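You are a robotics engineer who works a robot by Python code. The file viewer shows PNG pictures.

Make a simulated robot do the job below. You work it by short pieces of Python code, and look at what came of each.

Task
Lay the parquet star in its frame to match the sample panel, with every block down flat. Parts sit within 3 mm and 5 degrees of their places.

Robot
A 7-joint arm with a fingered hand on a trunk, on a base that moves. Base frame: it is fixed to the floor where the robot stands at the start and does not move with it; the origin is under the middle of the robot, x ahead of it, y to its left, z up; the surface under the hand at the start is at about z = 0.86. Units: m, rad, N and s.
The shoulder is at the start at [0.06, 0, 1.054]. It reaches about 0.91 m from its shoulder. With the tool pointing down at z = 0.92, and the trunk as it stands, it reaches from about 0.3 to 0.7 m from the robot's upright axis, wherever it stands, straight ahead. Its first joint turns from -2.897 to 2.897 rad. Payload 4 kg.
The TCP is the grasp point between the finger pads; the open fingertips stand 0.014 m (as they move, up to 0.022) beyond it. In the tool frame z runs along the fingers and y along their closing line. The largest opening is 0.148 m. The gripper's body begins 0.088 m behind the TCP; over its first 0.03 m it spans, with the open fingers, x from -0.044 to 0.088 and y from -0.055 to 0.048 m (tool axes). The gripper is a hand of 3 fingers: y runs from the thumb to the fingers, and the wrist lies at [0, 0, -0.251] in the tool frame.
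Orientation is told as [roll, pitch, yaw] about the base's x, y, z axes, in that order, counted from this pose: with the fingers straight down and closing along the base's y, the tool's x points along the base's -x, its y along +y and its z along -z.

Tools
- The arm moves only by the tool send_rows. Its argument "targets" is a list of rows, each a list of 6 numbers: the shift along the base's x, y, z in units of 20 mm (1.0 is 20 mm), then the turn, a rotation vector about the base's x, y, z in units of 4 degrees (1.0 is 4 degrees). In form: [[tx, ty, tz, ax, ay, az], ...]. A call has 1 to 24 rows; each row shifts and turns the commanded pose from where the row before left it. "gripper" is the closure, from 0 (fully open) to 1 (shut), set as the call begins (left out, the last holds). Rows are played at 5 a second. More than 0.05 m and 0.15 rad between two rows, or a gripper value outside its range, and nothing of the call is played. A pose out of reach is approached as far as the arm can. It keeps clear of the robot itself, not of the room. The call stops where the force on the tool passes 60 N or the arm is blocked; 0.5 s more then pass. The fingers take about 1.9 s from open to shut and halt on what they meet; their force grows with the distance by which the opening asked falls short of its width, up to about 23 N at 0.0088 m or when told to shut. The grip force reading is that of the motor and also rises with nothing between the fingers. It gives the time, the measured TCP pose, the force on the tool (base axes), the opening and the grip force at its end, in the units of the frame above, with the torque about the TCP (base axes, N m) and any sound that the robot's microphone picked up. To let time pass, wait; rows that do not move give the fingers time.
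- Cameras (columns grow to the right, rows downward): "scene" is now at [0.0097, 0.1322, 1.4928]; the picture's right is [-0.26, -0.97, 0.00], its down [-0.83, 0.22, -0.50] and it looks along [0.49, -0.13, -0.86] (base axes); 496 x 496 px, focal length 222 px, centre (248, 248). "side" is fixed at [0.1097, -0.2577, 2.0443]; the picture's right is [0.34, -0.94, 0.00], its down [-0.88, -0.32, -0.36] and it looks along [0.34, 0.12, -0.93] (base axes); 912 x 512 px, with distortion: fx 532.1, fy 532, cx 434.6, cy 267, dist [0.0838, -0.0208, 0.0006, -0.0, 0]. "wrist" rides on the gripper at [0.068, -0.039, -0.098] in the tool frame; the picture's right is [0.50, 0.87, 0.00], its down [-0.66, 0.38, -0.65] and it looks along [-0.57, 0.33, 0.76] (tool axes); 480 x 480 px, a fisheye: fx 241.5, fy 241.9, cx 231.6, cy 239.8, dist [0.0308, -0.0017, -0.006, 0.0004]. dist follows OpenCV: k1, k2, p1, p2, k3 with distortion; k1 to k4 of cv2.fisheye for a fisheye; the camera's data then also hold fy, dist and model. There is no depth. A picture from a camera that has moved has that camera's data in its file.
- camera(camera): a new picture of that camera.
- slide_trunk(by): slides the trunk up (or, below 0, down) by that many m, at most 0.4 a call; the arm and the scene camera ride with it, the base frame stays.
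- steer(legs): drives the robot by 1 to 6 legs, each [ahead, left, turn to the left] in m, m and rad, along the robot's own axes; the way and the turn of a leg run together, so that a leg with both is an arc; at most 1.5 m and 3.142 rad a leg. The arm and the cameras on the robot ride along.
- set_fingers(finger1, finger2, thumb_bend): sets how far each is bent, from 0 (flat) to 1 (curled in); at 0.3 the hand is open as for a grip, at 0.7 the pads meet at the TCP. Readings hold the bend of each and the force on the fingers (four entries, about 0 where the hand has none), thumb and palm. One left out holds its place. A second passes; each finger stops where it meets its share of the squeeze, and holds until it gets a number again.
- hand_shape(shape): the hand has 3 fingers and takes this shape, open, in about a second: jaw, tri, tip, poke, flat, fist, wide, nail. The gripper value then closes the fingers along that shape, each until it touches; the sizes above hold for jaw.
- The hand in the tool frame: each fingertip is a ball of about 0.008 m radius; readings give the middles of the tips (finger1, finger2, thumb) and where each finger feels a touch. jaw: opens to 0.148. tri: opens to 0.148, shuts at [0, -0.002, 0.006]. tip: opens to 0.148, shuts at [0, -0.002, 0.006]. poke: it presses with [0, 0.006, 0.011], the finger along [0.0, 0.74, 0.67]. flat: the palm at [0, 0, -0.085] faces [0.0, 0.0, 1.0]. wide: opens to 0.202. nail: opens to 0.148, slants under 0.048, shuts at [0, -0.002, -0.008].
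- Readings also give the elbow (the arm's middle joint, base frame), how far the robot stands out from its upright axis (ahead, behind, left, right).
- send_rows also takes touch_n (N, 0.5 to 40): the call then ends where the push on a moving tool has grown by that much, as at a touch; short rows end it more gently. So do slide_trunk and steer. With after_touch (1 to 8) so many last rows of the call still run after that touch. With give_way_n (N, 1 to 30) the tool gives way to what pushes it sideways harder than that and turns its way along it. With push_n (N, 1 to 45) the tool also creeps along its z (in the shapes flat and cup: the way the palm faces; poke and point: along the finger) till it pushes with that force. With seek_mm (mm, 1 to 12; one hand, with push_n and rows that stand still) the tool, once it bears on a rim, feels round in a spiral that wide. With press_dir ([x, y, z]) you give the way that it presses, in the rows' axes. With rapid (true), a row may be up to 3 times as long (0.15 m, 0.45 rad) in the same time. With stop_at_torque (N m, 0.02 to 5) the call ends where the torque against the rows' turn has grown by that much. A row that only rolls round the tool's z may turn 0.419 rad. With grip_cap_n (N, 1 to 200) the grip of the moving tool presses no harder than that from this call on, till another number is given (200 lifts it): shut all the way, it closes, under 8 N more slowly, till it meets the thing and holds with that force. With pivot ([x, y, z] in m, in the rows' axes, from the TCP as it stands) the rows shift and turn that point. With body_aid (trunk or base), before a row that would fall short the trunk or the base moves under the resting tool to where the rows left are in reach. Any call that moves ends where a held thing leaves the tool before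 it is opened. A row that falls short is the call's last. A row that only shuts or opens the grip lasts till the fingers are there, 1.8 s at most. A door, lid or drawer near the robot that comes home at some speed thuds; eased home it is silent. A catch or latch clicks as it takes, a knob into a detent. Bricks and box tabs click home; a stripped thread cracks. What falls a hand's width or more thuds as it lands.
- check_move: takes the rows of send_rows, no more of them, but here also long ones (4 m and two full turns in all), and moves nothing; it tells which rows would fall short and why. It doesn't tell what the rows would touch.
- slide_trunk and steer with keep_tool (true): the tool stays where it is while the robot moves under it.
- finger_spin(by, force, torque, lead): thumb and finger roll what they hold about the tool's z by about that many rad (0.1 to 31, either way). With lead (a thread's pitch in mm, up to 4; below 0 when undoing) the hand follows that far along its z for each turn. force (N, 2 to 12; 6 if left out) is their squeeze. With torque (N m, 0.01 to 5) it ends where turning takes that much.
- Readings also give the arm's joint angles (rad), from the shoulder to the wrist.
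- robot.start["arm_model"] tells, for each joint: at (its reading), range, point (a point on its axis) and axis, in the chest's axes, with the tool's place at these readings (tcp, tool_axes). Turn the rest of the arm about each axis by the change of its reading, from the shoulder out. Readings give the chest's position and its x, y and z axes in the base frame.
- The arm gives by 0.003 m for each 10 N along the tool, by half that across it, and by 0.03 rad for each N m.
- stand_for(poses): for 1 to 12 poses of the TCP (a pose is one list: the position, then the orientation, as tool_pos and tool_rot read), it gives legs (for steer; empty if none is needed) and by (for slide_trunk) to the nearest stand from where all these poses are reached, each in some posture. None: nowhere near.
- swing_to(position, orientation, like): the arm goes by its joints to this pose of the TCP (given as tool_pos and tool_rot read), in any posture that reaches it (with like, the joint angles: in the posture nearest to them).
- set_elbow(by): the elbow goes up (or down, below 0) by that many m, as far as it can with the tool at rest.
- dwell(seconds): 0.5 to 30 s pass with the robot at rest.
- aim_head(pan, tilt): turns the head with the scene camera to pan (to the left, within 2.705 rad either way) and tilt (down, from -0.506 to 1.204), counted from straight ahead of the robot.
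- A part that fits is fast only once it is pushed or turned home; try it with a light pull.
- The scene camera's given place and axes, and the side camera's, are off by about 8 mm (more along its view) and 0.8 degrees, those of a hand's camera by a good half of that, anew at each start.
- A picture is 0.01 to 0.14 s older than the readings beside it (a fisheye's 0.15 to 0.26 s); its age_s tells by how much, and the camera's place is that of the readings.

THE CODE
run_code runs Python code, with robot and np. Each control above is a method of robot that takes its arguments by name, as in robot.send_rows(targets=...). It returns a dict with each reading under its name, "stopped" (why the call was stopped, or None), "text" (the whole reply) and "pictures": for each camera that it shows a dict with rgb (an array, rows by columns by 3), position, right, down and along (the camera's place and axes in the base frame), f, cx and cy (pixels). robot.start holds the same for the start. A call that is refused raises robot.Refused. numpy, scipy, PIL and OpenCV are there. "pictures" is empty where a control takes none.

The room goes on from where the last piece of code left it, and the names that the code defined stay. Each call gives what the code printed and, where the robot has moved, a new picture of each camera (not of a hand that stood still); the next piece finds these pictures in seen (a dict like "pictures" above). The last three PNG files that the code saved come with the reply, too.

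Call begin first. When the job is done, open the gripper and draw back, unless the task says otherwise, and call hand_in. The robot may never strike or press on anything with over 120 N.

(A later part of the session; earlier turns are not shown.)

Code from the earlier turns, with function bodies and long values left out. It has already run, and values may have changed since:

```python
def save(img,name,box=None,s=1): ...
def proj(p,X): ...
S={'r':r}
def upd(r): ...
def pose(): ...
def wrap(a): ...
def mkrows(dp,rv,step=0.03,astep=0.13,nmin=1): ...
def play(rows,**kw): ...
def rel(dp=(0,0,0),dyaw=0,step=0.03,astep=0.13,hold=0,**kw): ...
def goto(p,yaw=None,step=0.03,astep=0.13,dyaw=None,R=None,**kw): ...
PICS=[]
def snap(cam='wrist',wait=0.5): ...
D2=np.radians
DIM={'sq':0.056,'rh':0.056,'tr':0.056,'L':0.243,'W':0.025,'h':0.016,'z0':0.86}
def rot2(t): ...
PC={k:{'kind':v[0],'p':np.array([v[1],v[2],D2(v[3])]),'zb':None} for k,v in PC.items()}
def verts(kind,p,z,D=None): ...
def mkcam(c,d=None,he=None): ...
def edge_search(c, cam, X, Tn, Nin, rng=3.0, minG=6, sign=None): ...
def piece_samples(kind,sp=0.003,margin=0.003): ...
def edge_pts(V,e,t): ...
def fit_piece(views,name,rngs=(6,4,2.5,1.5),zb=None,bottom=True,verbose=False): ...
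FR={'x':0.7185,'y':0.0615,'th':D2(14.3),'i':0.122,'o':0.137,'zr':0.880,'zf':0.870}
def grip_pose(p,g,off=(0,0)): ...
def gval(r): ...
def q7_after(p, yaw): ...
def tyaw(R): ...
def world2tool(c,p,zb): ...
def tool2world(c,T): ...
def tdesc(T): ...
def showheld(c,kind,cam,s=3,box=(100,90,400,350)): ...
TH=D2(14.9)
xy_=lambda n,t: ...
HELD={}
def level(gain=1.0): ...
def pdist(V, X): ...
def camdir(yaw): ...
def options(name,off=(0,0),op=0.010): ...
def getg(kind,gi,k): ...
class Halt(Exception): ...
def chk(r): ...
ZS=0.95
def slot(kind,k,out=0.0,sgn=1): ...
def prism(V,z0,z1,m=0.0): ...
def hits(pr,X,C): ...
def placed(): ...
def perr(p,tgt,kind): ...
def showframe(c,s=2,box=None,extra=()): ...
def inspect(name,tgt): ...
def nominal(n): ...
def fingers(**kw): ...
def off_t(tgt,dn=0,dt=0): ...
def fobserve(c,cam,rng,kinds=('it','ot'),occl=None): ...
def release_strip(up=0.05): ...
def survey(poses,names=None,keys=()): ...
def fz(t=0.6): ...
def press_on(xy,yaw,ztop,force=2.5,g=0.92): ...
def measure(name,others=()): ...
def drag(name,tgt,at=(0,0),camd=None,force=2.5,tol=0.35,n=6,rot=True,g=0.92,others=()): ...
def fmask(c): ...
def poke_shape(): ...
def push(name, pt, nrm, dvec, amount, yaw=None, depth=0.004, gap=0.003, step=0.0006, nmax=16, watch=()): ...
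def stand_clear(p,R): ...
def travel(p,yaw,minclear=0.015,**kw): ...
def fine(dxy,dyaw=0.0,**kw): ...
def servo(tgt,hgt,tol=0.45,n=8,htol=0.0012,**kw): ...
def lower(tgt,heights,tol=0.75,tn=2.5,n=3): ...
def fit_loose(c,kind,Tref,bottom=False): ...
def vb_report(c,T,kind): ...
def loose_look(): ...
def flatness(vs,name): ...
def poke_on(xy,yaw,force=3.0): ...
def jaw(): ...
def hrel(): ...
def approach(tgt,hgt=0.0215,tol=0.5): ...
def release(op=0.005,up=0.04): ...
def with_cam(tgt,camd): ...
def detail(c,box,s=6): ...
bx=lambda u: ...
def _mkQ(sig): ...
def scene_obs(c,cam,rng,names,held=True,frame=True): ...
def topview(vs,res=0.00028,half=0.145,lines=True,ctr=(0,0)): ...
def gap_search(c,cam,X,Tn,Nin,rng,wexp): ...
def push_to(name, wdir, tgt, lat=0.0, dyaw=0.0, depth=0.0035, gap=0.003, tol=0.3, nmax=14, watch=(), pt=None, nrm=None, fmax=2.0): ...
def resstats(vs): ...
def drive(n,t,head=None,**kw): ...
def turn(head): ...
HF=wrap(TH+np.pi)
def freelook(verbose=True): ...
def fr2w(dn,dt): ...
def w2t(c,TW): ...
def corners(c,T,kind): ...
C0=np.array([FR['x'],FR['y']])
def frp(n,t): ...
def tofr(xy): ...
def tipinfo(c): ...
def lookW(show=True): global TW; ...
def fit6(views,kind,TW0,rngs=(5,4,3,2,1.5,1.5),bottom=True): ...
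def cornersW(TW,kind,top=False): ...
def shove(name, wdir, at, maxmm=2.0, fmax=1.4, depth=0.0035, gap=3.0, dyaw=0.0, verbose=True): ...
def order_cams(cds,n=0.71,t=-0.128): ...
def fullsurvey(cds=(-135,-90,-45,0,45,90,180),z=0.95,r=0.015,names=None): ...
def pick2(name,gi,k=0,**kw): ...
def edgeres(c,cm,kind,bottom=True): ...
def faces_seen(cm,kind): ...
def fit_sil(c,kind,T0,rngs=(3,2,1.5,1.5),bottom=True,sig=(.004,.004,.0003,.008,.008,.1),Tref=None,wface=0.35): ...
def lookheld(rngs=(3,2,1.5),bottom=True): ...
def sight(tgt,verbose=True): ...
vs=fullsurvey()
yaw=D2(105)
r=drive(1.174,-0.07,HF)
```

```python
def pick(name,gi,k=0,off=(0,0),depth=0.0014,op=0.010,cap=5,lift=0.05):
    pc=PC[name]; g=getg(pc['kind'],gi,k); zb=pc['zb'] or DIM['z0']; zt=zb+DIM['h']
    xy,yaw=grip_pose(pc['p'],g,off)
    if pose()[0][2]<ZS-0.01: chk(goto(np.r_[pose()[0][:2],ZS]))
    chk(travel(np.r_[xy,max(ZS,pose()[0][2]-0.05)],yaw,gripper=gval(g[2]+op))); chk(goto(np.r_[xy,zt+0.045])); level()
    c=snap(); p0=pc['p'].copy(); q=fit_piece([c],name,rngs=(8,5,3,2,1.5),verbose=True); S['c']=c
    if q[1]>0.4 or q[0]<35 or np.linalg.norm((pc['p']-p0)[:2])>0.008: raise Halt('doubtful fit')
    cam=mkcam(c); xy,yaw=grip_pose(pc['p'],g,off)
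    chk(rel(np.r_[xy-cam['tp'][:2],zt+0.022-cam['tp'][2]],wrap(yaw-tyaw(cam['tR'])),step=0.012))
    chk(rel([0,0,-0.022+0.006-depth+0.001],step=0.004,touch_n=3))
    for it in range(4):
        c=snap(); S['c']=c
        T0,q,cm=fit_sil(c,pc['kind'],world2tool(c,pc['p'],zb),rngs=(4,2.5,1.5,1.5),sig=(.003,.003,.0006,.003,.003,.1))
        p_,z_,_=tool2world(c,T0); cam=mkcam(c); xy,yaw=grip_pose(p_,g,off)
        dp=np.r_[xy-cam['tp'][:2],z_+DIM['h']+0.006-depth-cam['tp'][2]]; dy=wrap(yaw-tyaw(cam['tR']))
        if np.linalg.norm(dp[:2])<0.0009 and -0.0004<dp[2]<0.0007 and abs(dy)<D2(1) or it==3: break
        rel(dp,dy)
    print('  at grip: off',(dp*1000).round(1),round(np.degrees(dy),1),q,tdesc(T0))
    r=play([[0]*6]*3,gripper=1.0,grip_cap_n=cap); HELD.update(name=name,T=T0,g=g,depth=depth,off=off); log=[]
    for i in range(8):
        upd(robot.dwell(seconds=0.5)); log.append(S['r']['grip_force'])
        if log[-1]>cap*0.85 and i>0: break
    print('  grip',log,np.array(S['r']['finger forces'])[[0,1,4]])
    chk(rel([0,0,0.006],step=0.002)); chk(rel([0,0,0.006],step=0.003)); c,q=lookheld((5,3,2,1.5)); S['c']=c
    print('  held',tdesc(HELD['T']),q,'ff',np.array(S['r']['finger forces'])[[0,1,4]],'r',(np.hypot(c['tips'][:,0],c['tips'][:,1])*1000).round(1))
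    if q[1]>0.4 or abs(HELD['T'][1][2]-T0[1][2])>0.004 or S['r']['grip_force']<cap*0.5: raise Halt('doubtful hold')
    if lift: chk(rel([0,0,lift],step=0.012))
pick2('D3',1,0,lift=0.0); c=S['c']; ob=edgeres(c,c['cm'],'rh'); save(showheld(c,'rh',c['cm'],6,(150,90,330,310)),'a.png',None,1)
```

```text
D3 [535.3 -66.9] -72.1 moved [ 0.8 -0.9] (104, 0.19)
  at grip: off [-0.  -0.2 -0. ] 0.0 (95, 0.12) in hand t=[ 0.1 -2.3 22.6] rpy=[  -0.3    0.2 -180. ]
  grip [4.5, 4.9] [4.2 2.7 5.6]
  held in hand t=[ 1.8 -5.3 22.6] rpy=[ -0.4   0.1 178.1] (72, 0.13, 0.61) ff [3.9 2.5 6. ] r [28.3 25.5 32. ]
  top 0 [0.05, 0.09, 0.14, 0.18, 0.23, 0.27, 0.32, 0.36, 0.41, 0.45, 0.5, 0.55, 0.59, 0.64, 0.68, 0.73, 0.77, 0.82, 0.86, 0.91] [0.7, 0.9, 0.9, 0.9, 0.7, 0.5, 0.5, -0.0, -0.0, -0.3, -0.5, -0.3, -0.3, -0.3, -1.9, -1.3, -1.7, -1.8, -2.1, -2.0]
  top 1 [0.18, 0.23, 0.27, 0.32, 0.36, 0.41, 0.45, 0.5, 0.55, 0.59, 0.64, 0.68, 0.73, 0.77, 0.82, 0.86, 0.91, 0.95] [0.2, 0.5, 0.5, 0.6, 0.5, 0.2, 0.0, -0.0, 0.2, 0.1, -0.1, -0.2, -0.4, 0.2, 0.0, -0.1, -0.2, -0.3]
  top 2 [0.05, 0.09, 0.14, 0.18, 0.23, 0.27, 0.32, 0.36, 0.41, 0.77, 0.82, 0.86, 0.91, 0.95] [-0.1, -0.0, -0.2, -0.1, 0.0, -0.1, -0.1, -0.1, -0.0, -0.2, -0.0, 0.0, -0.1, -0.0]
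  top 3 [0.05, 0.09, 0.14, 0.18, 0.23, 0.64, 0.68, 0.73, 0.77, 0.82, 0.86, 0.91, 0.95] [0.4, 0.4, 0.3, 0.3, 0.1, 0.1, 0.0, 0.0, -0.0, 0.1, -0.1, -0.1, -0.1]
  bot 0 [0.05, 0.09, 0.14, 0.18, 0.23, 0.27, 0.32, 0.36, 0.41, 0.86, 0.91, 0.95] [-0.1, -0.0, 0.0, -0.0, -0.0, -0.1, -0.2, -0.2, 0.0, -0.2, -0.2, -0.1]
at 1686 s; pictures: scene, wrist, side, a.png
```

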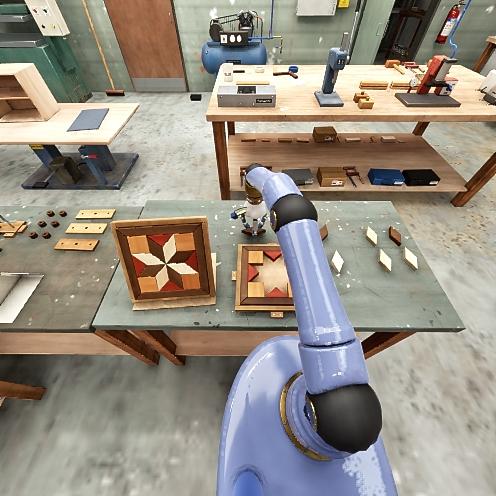

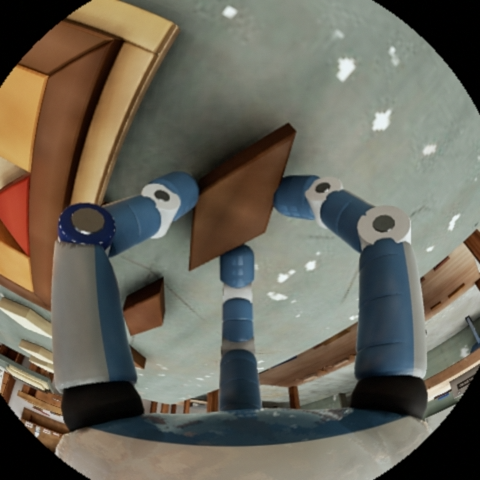

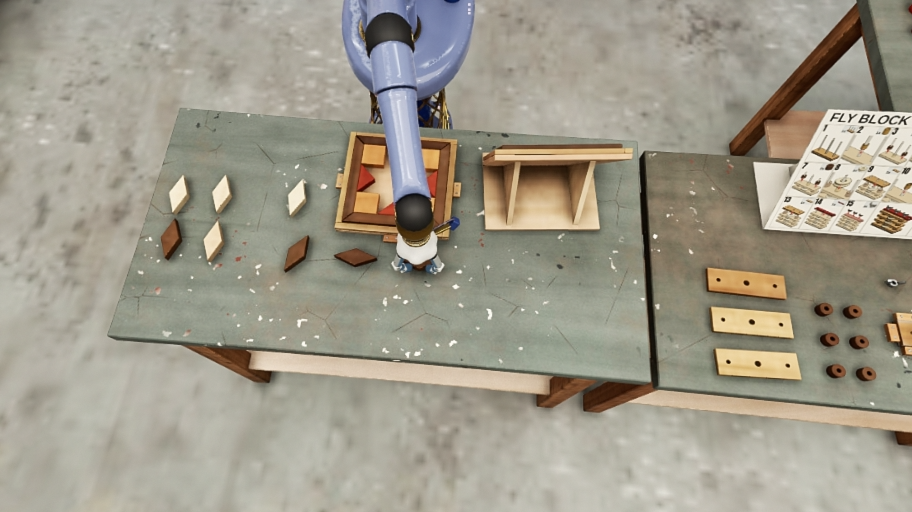

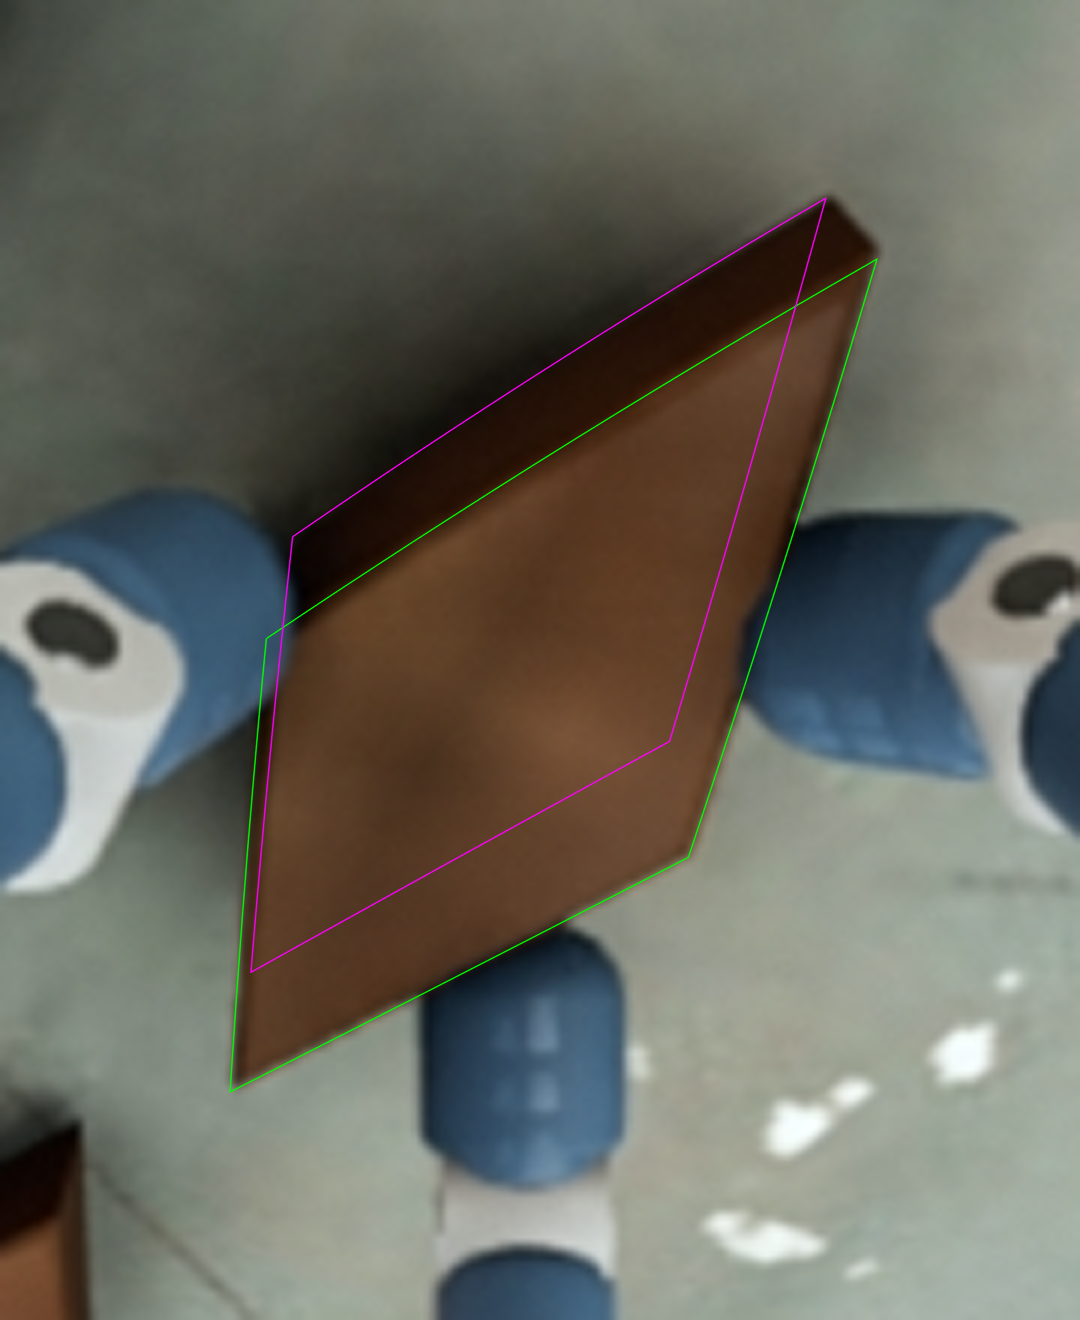

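```python
def tipr(n=3):
    a=[]
    for i in range(n): upd(robot.dwell(seconds=0.5)); a.append(np.r_[np.hypot(*np.array(S['r']['fingertips'])[:,:2].T)*1000,S['r']['bend']])
    return np.mean(a,0)
chk(rel([0,0,-0.0095],step=0.003,touch_n=2)); c,q=lookheld(); pw,zb,tl=tool2world(c,HELD['T']); T_a=HELD['T']; print(tdesc(T_a),q,(zb-DIM['z0'])*1000)
a=tipr(); print(a.round(3))
b=a[3:]-0.035
fingers(finger1=float(b[0]),finger2=float(b[1]),thumb_bend=float(b[2])); HELD.clear(); print(tipr().round(3))
c=snap(); T_b,q,cm=fit_sil(c,'rh',world2tool(c,pw,DIM['z0']),rngs=(6,4,2.5,1.5,1.5),sig=(.004,.004,.0006,.003,.003,.1)); print(tdesc(T_b),q)
PC['D3']['p']=tool2world(c,T_b)[0]
save(showheld(c,'rh',cm,5,(150,90,330,310)),'a.png',None,1)
```

```text
in hand t=[ 1.9 -5.3 22.6] rpy=[ -0.4   0.2 178.1] (75, 0.11, 0.53) 3.7650050044274463
[28.282 25.467 32.002  0.6    0.61   0.57 ]
[33.117 32.267 38.9    0.57   0.57   0.53 ]
in hand t=[ 3.3 -6.7 26. ] rpy=[ -0.3   0.2 179.7] (95, 0.14)
at 1692 s; pictures: scene, wrist, side, a.png
```

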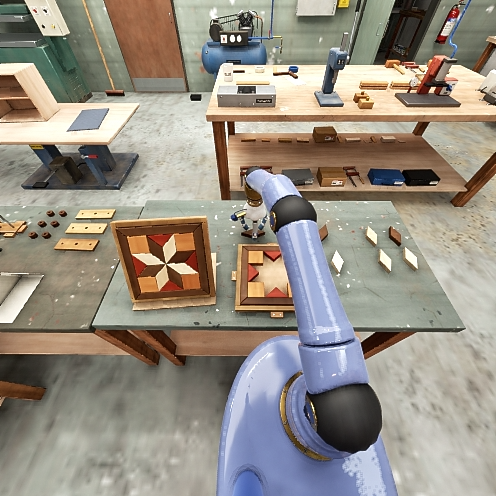

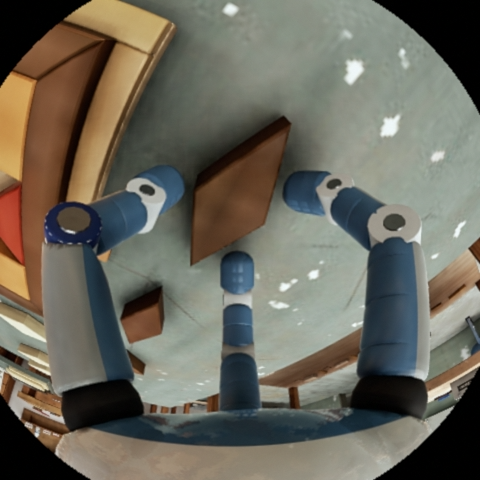

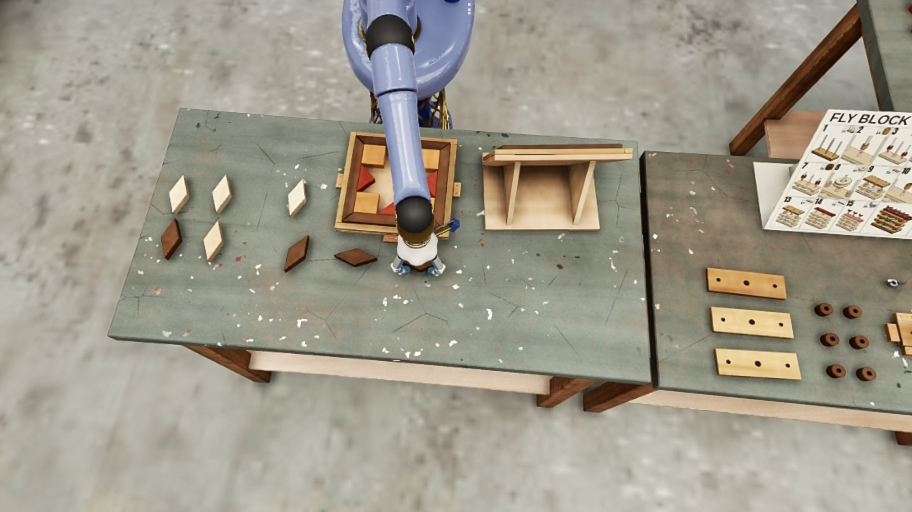

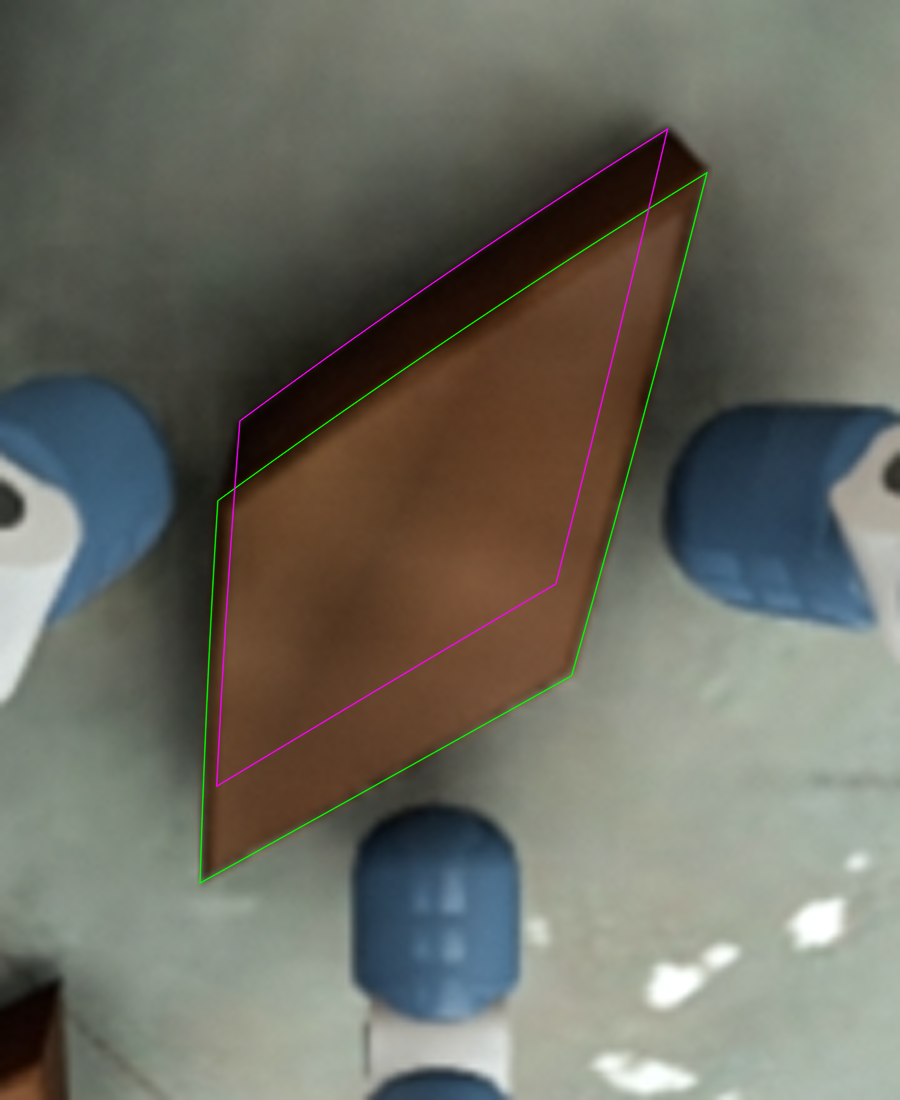

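```python
def reltest(name,gi,cap,mode,**kw):
    chk(rel([0,0,0.03],step=0.01)); jaw()
    pick2(name,gi,0,lift=0.0,cap=cap,**kw)
    upd(robot.dwell(seconds=4.0))
    chk(rel([0,0,-0.0098],step=0.003,touch_n=2)); c,q=lookheld(); pw,zb,tl=tool2world(c,HELD['T']); T_a=HELD['T']; print('  before',tdesc(T_a),q,'h %.1f'%((zb-DIM['z0'])*1000),tipr(1).round(2),S['r']['finger forces'])
    mode(); HELD.clear()
    c=snap(); T_b,q,cm=fit_sil(c,'rh',world2tool(c,pw,DIM['z0']),rngs=(6,4,2.5,1.5,1.5),sig=(.004,.004,.0006,.003,.003,.1)); print('  after ',tdesc(T_b),q,tipr(1).round(2))
    PC[name]['p']=tool2world(c,T_b)[0]
    print('  SHIFT',((T_b[1]-T_a[1])*1000).round(1))
def plain(): play([[0]*6]*2,gripper=gval(0.0315+0.005))
reltest('D3',1,3,plain)
reltest('D3',1,5,plain)
```

```text
D3 [540.  -68.2] -72.3 moved [-0.6 -0.5] (100, 0.16)
  at grip: off [-0.5 -0.1  0.3] 0.2 (95, 0.12) in hand t=[ 0.  -2.2 22.3] rpy=[   0.3   -0.3 -179.8]
  grip [2.6, 3.5] [2.1 2.1 3. ]
  held in hand t=[ 0.1 -2.4 22.4] rpy=[   0.3   -0.6 -179.9] (70, 0.14, 0.58) ff [1.9 2.  3.6] r [29.6 31.1 29.1]
  before in hand t=[ 0.1 -2.4 22.3] rpy=[   0.3   -0.5 -179.9] (76, 0.13, 0.52) h 1.3 [29.64 31.11 29.1   0.58  0.58  0.59] [1.9, 2.1, 0.0, 0.0, 3.5, 0.0]
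  after  in hand t=[ 0.1 -2.7 23.9] rpy=[   0.2   -0.4 -179.5] (97, 0.13) [36.67 36.13 37.1   0.55  0.55  0.55]
  SHIFT [-0.1 -0.3  1.6]
D3 [540.8 -68. ] -72.3 moved [-0.7 -0.6] (101, 0.13)
  at grip: off [ 0.3 -0.3 -0.2] -0.0 (97, 0.12) in hand t=[ 0.3 -2.8 22.8] rpy=[  0.3   0.1 180. ]
  grip [4.4, 5.4] [3.8 3.9 6.4]
  held in hand t=[ 0.4 -2.7 22.9] rpy=[   0.4   -0.  -179.6] (73, 0.13, 0.6) ff [3.3 3.6 6.9] r [29.9 29.8 28.9]
  before in hand t=[ 0.4 -2.8 22.8] rpy=[   0.4    0.  -179.6] (81, 0.12, 0.56) h 2.9 [29.91 29.83 28.9   0.58  0.58  0.59] [3.3, 3.5, 0.1, 0.1, 7.0, 0.0]
  after  in hand t=[-0.2 -2.6 25.5] rpy=[   0.3    0.1 -179.8] (100, 0.11) [36.1  36.24 36.81  0.55  0.55  0.54]
  SHIFT [-0.6  0.2  2.6]
at 1738 s; pictures: scene, wrist, side
```

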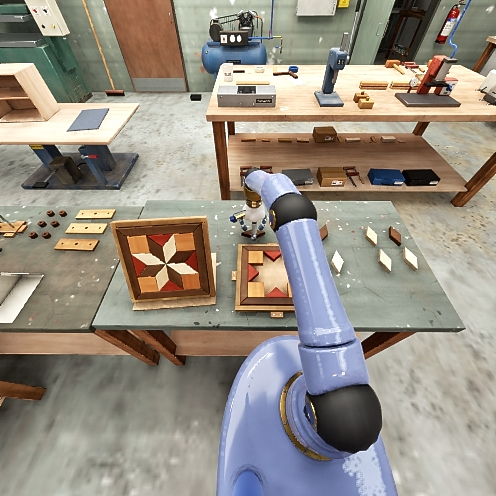

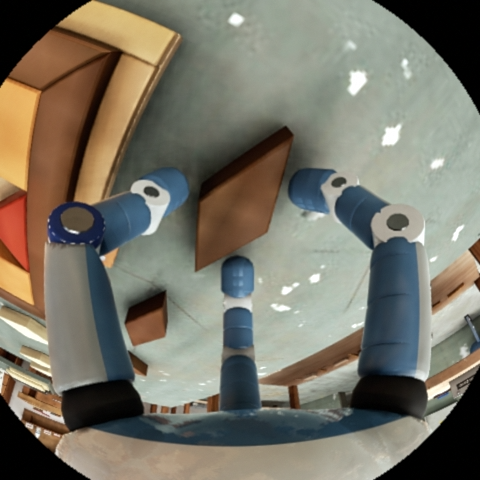

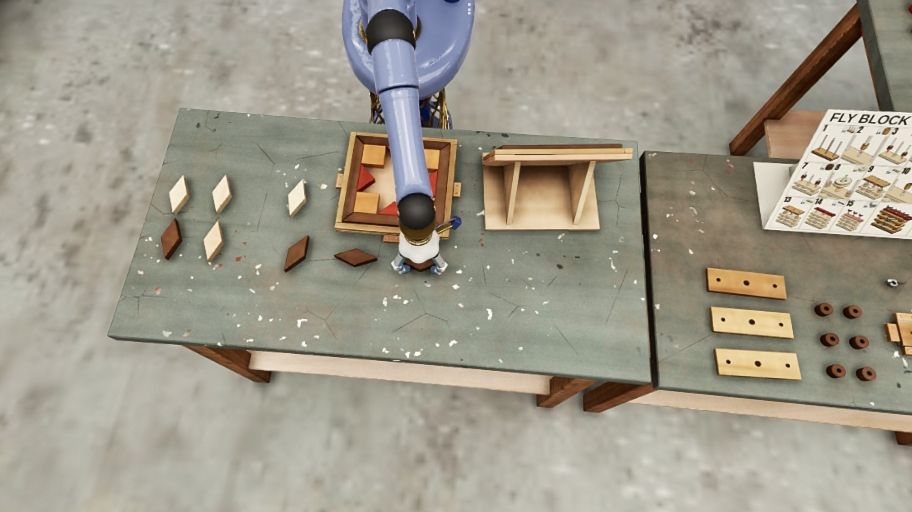

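```python
def pick_rh(name,gi,cap=4,depth=0.0014,tries=4):
    for i in range(tries):
        pick2(name,gi,0,lift=0.0,cap=cap,depth=depth); T=HELD['T']; ya=np.degrees(np.arctan2(T[0][1,0],T[0][0,0])); ya=(ya+90)%180-90
        if np.hypot(T[1][0],T[1][1]+0.0026)<0.001 and abs(ya)<1.2 and min(np.array(S['r']['finger forces'])[[0,1,4]])>1.3: break
        print('  off-centre grip, setting down again')
        play(mkrows([0,0,-0.0115],[0,0,0],0.002),touch_n=2); c,q=lookheld(); PC[name]['p']=tool2world(c,HELD['T'])[0]; plain(); HELD.clear(); chk(rel([0,0,0.035],step=0.01))
    else: raise Halt('no centred grip')
    HELD['Tref']=HELD['T']; chk(rel([0,0,0.05],step=0.012))
chk(rel([0,0,0.03],step=0.01))
pick_rh('D3',1); PC['D3']['slot']=('rh',2,1)
TA=with_cam(slot('rh',2,0.0005,1),-124); print(approach(TA,tol=0.6), hrel(), tdesc(HELD['T']),S['r']['finger forces'],S['r']['joint angles'])
save(showframe(S['c'],3),'a.png',None,1)
```

```text
D3 [541.2 -66.9] -72.0 moved [-0.4  0.6] (98, 0.11)
  at grip: off [-0.9  0.  -0.3] -0.3 (100, 0.11) in hand t=[-0.3 -1.6 22.9] rpy=[ -0.3   0.2 179.7]
  grip [3.8, 4.3] [2.5 3.2 4.5]
  held in hand t=[-0.7 -3.9 22.8] rpy=[  -0.3    0.1 -179.4] (72, 0.12, 0.62) ff [2.6 3.  5.1] r [27.6 28.1 31.3]
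  off-centre grip, setting down again
D3 [542.4 -65.3] -70.6 moved [-0.3  0.3] (102, 0.18)
  at grip: off [ 0.2 -0.6  0.2] -0.1 (94, 0.14) in hand t=[ 0.7 -2.6 22.4] rpy=[  0.1   0.  179.9]
  grip [3.7, 3.7] [3.3 3.3 5.6]
  held in hand t=[ 0.8 -2.  22.3] rpy=[   0.1    0.  -179.9] (68, 0.13, 0.59) ff [3.3 3.2 6. ] r [29.7 30.6 28.3]
  err [ 0.85 -1.1  -0.28] h 29.8 tilt [0.2 0.1] (78, 0.11, 0.65) (45, 453, 0.26) inhand [ 1.1 -2.  22.2]
  err [ 0.36 -0.33 -0.28] h 21.7 tilt [0.1 0. ] (69, 0.14, 0.61) (43, 434, 0.24) inhand [ 1.1 -2.  22.2]
  err [-0.74  0.56  0.25] h 21.4 tilt [0.2 0. ] (61, 0.11, 0.63) (40, 448, 0.28) inhand [ 1.2 -2.1 22.2]
  err [-0.35  0.08  0.2 ] h 21.8 tilt [ 0.2 -0. ] (69, 0.13, 0.59) (40, 449, 0.28) inhand [ 1.1 -2.  22.2]
True 0.013276157046981037 in hand t=[ 1.1 -2.  22.2] rpy=[  0.1  -0.  179.8] [3.3, 3.0, 0.1, 0.1, 6.0, 0.0] [-0.319, 0.611, -0.206, 1.836, 0.178, 0.716, 1.192]
at 1776 s; pictures: scene, wrist, side, a.png
```

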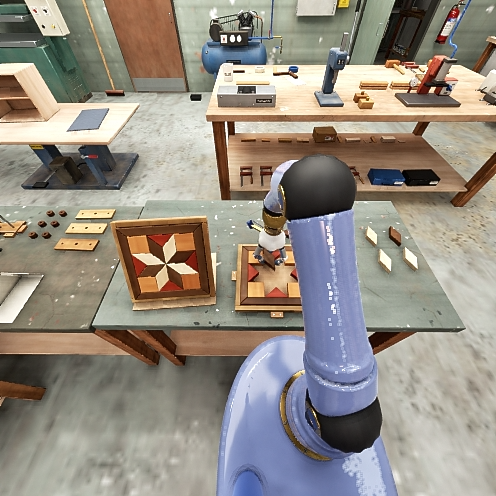

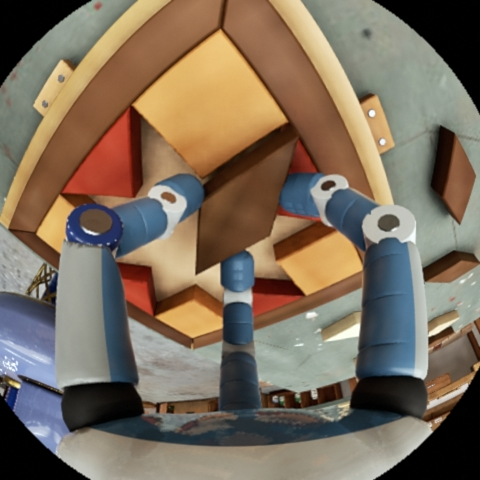

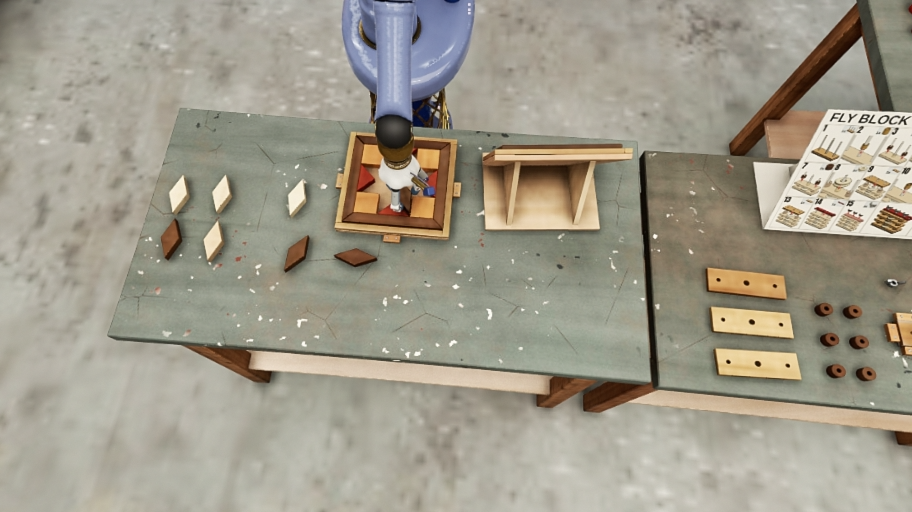

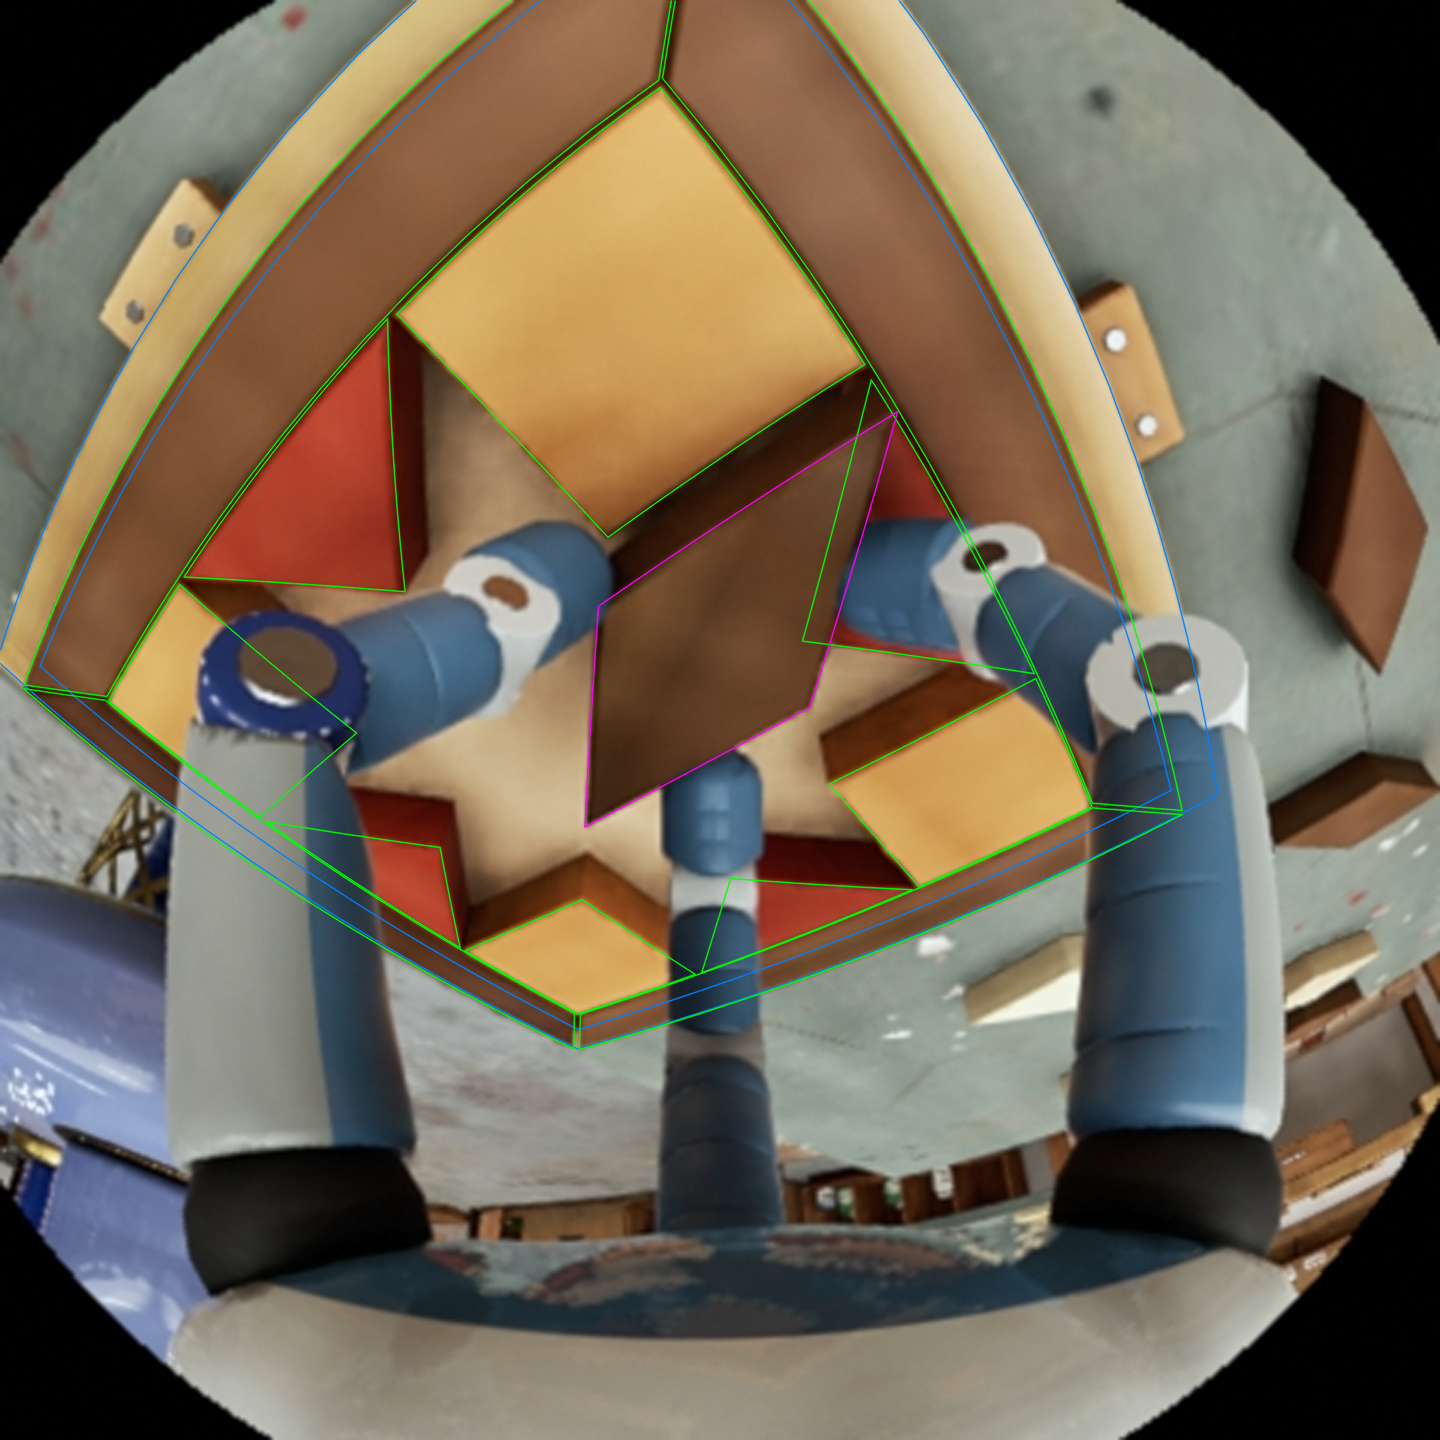

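```python
def rh_tgt(name,out,camd): k=PC[name]['slot']; return with_cam(slot('rh',k[1],out/1000,k[2]),camd)
def rh_err(name):
    p=PC[name]['p']; t=nominal(name); d=rot2(-t[2])@(p[:2]-t[:2])*1000; return np.r_[d,perr(p,t,'rh')[2]].round(2)
TB=rh_tgt('D3',1.5,-124)
ok=lower(TA,[0.016],tol=0.8)
if ok: ok=lower(TB,[hrel()-0.0006],tol=0.55,n=4)
print(ok,S['r']['finger forces'],S['r']['mean force'])
if ok:
    release(); c=inspect('D3',nominal('D3')); print('along, across, deg',rh_err('D3')); save(showframe(c,3),'a.png',None,1)
```

```text
err [ 1.01 -0.4   0.93] h 15.1 tilt [ 0.1 -0.1] (65, 0.23, 0.66) (38, 428, 0.26) inhand [ 0.5 -2.2 22.4]
  err [ 0.24 -0.03  0.34] h 15.6 tilt [-0.1 -0.5] (65, 0.22, 0.65) (37, 422, 0.24) inhand [ 0.4 -2.3 22.4]
  err [1.07 0.15 0.38] h 12.8 tilt [-0.1 -0.5] (63, 0.24, 0.63) (36, 422, 0.25) inhand [ 0.4 -2.4 22.4]
  err [0.94 0.16 0.4 ] h 12.6 tilt [-0.  -0.4] (65, 0.22, 0.62) (37, 422, 0.25) inhand [ 0.2 -2.4 22.4]
  err [-0.51  0.21  1.14] h 12.5 tilt [ 0.1 -0.3] (63, 0.11, 0.65) (37, 425, 0.25) inhand [-0.3 -2.6 22.3]
  err [-0.38 -0.11  0.9 ] h 12.4 tilt [ 0.1 -0.4] (62, 0.13, 0.67) (39, 419, 0.25) inhand [-0.1 -2.5 22.2]
True [1.4, 3.9, 0.0, 0.0, 5.5, 0.0] [1.17, 0.26, 0.21]
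  D3 lies at [ 2.92 -0.06 -1.5 ] free fit: h -1.7 tilt [ 0.4 -1.1] (98, 560, 0.24) (84, 0.14)
along, across, deg [-2.67  1.18 -1.5 ]
at 1788 s; pictures: scene, wrist, side, a.png
```

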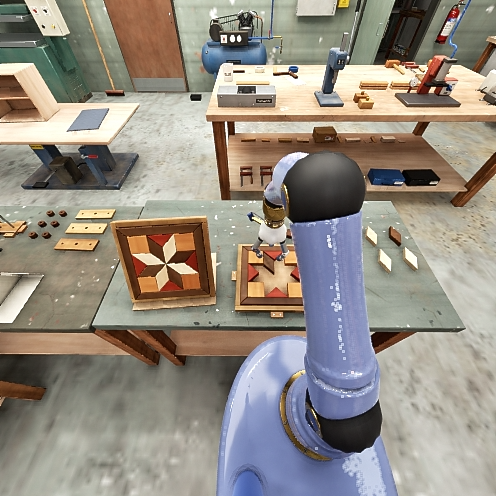

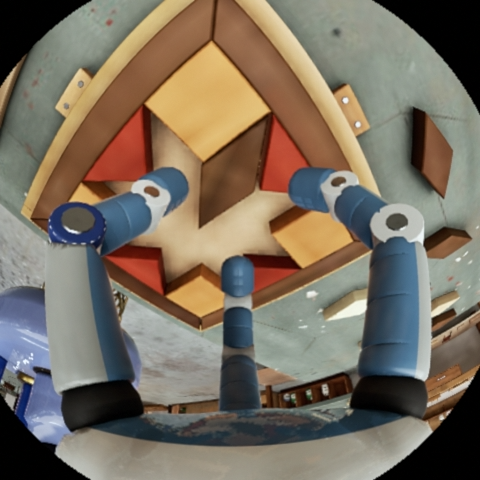

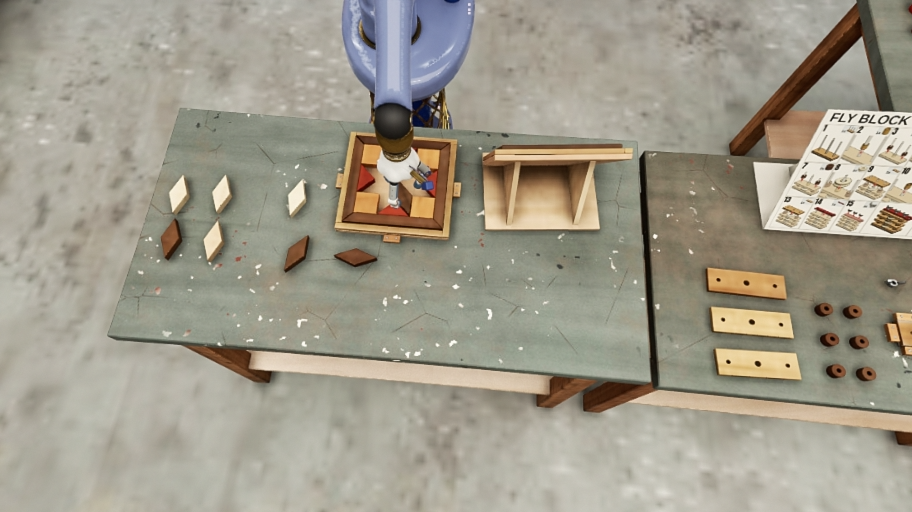

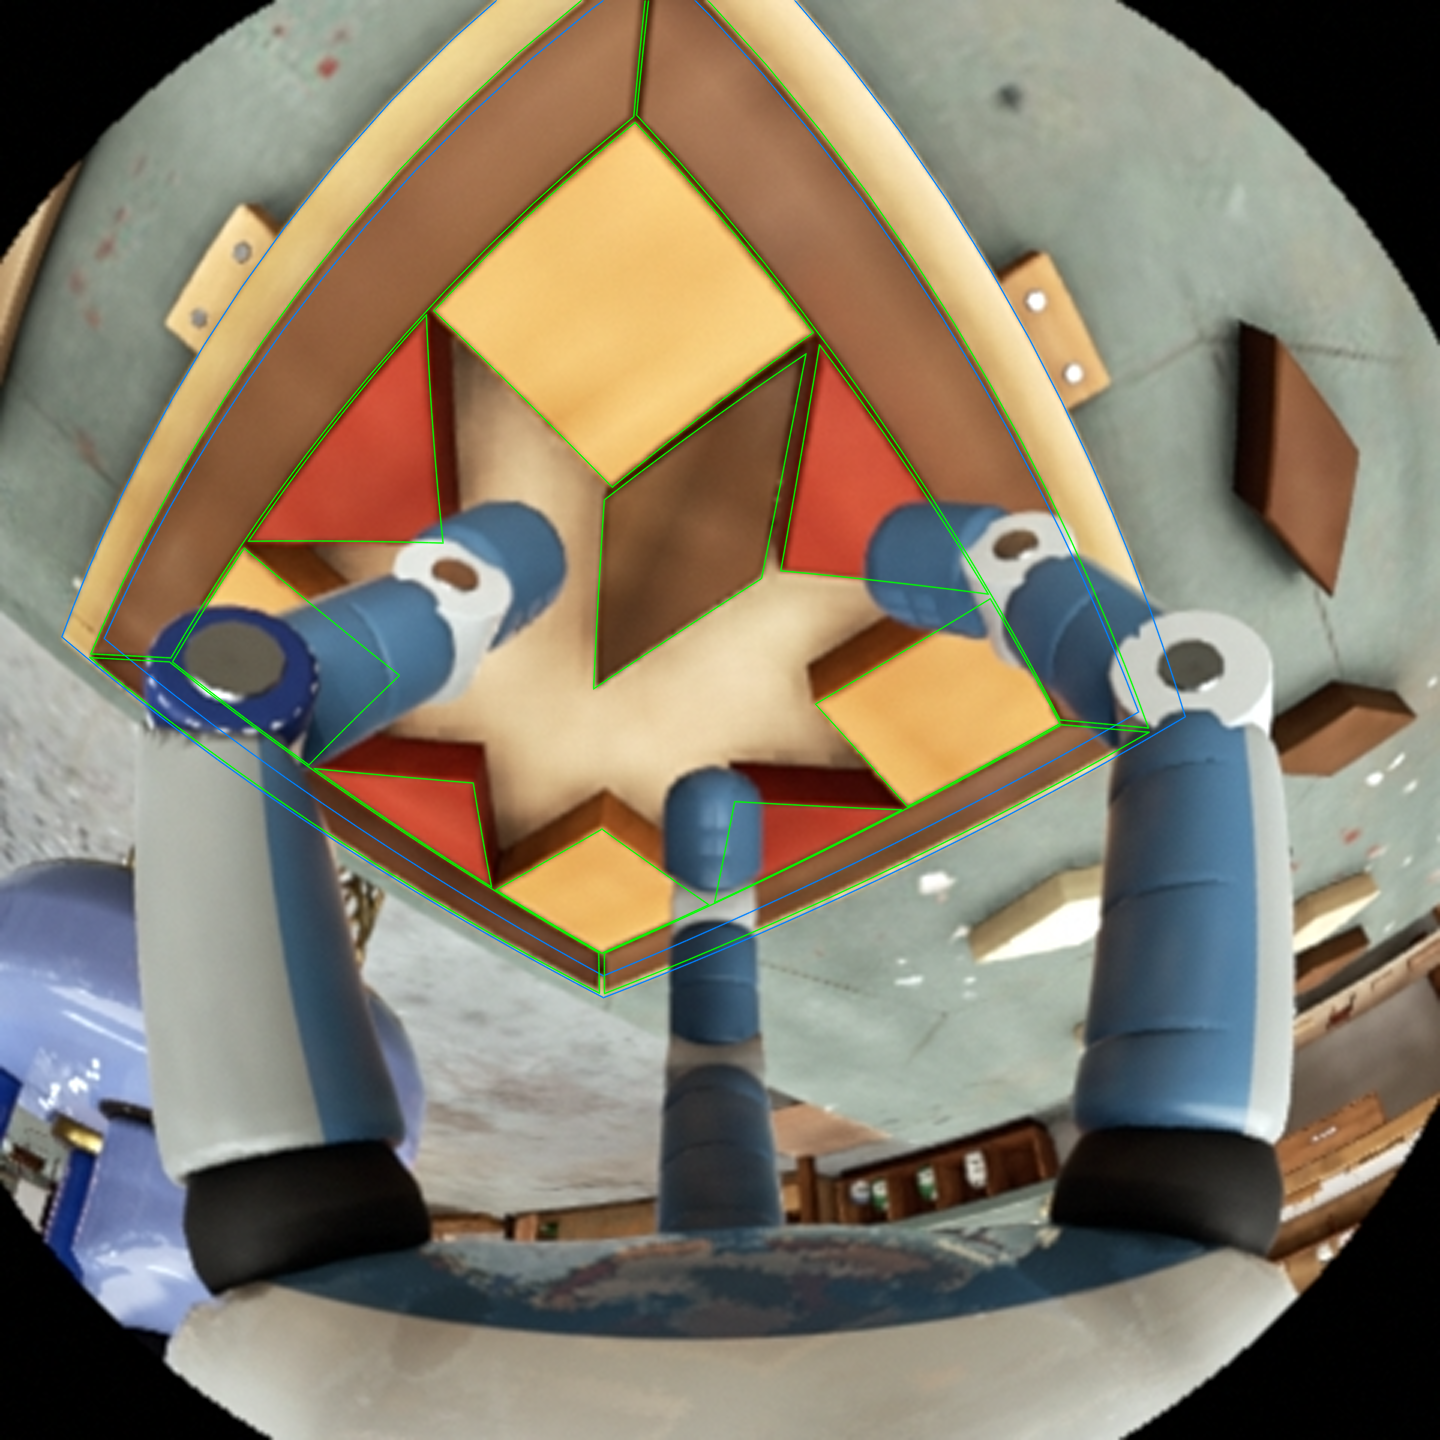

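```python
def sil_edges(views,names,present,minfree=0.012):
    h=DIM['h']; PV={n:verts(PC[n]['kind'],PC[n]['p'],0) for n in present}; out={}
    for n in names:
        pc=PC[n]; kind=pc['kind']; e,t=piece_samples(kind,0.002,0.004); Xt,T,N=edge_pts(verts(kind,pc['p'],FR['zf']+h),e,t)
        free=np.ones(len(e),bool)
        for m in present:
            if m!=n: free&=pdist(PV[m],(Xt-N*0.006)[:,:2])>0.004
        PR=[prism(PV[m],FR['zf'],FR['zf']+h,0.002) for m in present if m!=n]
        for c in views:
            cam=mkcam(c); C=cam['position']; v=C-Xt; fa=(v*-N).sum(1)/v[:,2]
            for lv,X in((1,Xt),(0,Xt-[0,0,h])):
                front=(-(C-X)@cam['along'])/np.linalg.norm(C-X,axis=1)>0.5
                sel=free&front&((fa<-0.05) if lv else (fa>0.2))
                if not lv:
                    for pr in PR: sel&=~hits(pr,X+[0,0,0.0005],C)
                if not sel.any(): continue
                m,nn,ok,g=edge_search(c,cam,X[sel],T[sel],N[sel],2.0); uv=proj(cam,X[sel]); sc=((proj(cam,X[sel]+N[sel]*0.001)-uv)*nn).sum(1)
                off=-((m-uv)*nn).sum(1)/sc; ok&=sc>0.8
                for ee in np.unique(e[sel][ok]):
                    k=ok&(e[sel]==ee)
                    if k.sum()<5: continue
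                    No=-N[sel][k][0,:2]; d=((X[sel][k][:,:2]-C0)@No)*1000+off[k]
                    out.setdefault((n,int(ee),round(np.degrees(wrap(np.arctan2(No[1],No[0])-FR['th']))/45)*45),[]).append((lv,float(np.median(off[k])),tofr(X[sel][k].mean(0)),float(np.median(fa[sel][k]))))
    return out
V=[PICS[i] for i in range(433,440)]
pres=[n for n in placed() if n not in('T1','T2','D3')]
keep={n:PC[n]['p'].copy() for n in pres}
PC['SQc']['p']=off_t(slot('sq',3),0.5,-0.9)+[0,0,D2(0.5)]
o=sil_edges(V,['SQa','SQb','SQc','SQd','S3','S4','T3','T4'],pres)
for k,v in o.items():
    print(k,'model at',np.mean([x[2] for x in v],0).round(2),'top',[(round(x[1],2),round(x[3],1)) for x in v if x[0]],'bot',[round(x[1],2) for x in v if not x[0]])
for n in pres: PC[n]['p']=keep[n]
```

```text
('SQa', 0, -90) model at [-64.53  40.67] top [(0.01, -0.3), (-0.25, -0.1)] bot [0.17, 0.11, 0.37, 0.21, 0.22]
('SQa', 1, 0) model at [-40.82  65.39] top [(0.08, -0.1), (-0.25, -0.3)] bot [0.38, 0.42, 0.66, 0.57, 0.44]
('SQb', 0, -90) model at [68.23 40.8 ] top [(-0.59, -0.3), (-0.07, -0.1)] bot [0.45, 0.27, 0.42, 0.42, 0.48]
('SQb', 3, -180) model at [40.69 65.54] top [(-0.12, -0.1), (-0.02, -0.3), (-0.11, -0.1)] bot [0.09, -0.03, -0.02, 0.43]
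('SQc', 0, -180) model at [ 40.6  -68.74] top [(-0.21, -0.1), (0.02, -0.3), (-0.44, -0.1)] bot [0.19, 0.05, -0.07, 0.42]
('SQc', 3, 90) model at [ 67.34 -41.  ] top [(-0.14, -0.1), (-0.04, -0.3), (0.13, -0.1)] bot [0.93, 0.69, 0.58, 0.64]
('SQd', 2, 0) model at [-40.74 -67.63] top [(-0.42, -0.1), (-0.52, -0.3)] bot [0.56, 0.54, 0.71, 0.42, 0.53]
('SQd', 3, 90) model at [-65.65 -40.62] top [(0.02, -0.1), (-0.34, -0.3), (-0.42, -0.1)] bot [0.41, 0.34, 0.07, 0.18]
('S3', 0, -90) model at [   3.5  -121.58] top [(-0.28, -0.8), (-0.17, -0.4), (-0.2, -0.3), (-0.22, -0.4), (-0.41, -0.8)] bot []
('S3', 2, 90) model at [  0.23 -96.59] top [] bot [0.43, 0.59, 0.53, 0.32]
('S4', 0, 0) model at [121.54   2.97] top [(-0.32, -0.8), (-0.06, -0.4), (0.05, -0.2), (-0.21, -0.4), (-0.33, -0.8)] bot []
('S4', 2, -180) model at [96.55 -0.21] top [] bot [0.31, 0.33, 0.35, 0.15]
('T3', 1, -45) model at [-75.07 -17.24] top [(-0.5, -0.1), (0.47, -0.2)] bot [0.08, 0.36, 0.25, 0.23, 0.28]
('T3', 2, 45) model at [-74.05  17.42] top [(-0.41, -0.1), (0.16, -0.3), (0.34, -0.1)] bot [0.21, 0.32, 0.26, 0.31]
('T4', 1, -135) model at [-17.49  74.78] top [(0.0, -0.1), (-0.0, -0.3), (-0.17, -0.1)] bot [-0.22, -0.19, -0.05, -0.02]
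('T4', 2, -45) model at [17.16 74.9 ] top [(-0.35, -0.2), (-0.14, -0.2)] bot [0.53, 0.68, 0.64, 0.65, 0.6]
at 1788 s; pictures: none, as the robot has not moved
```

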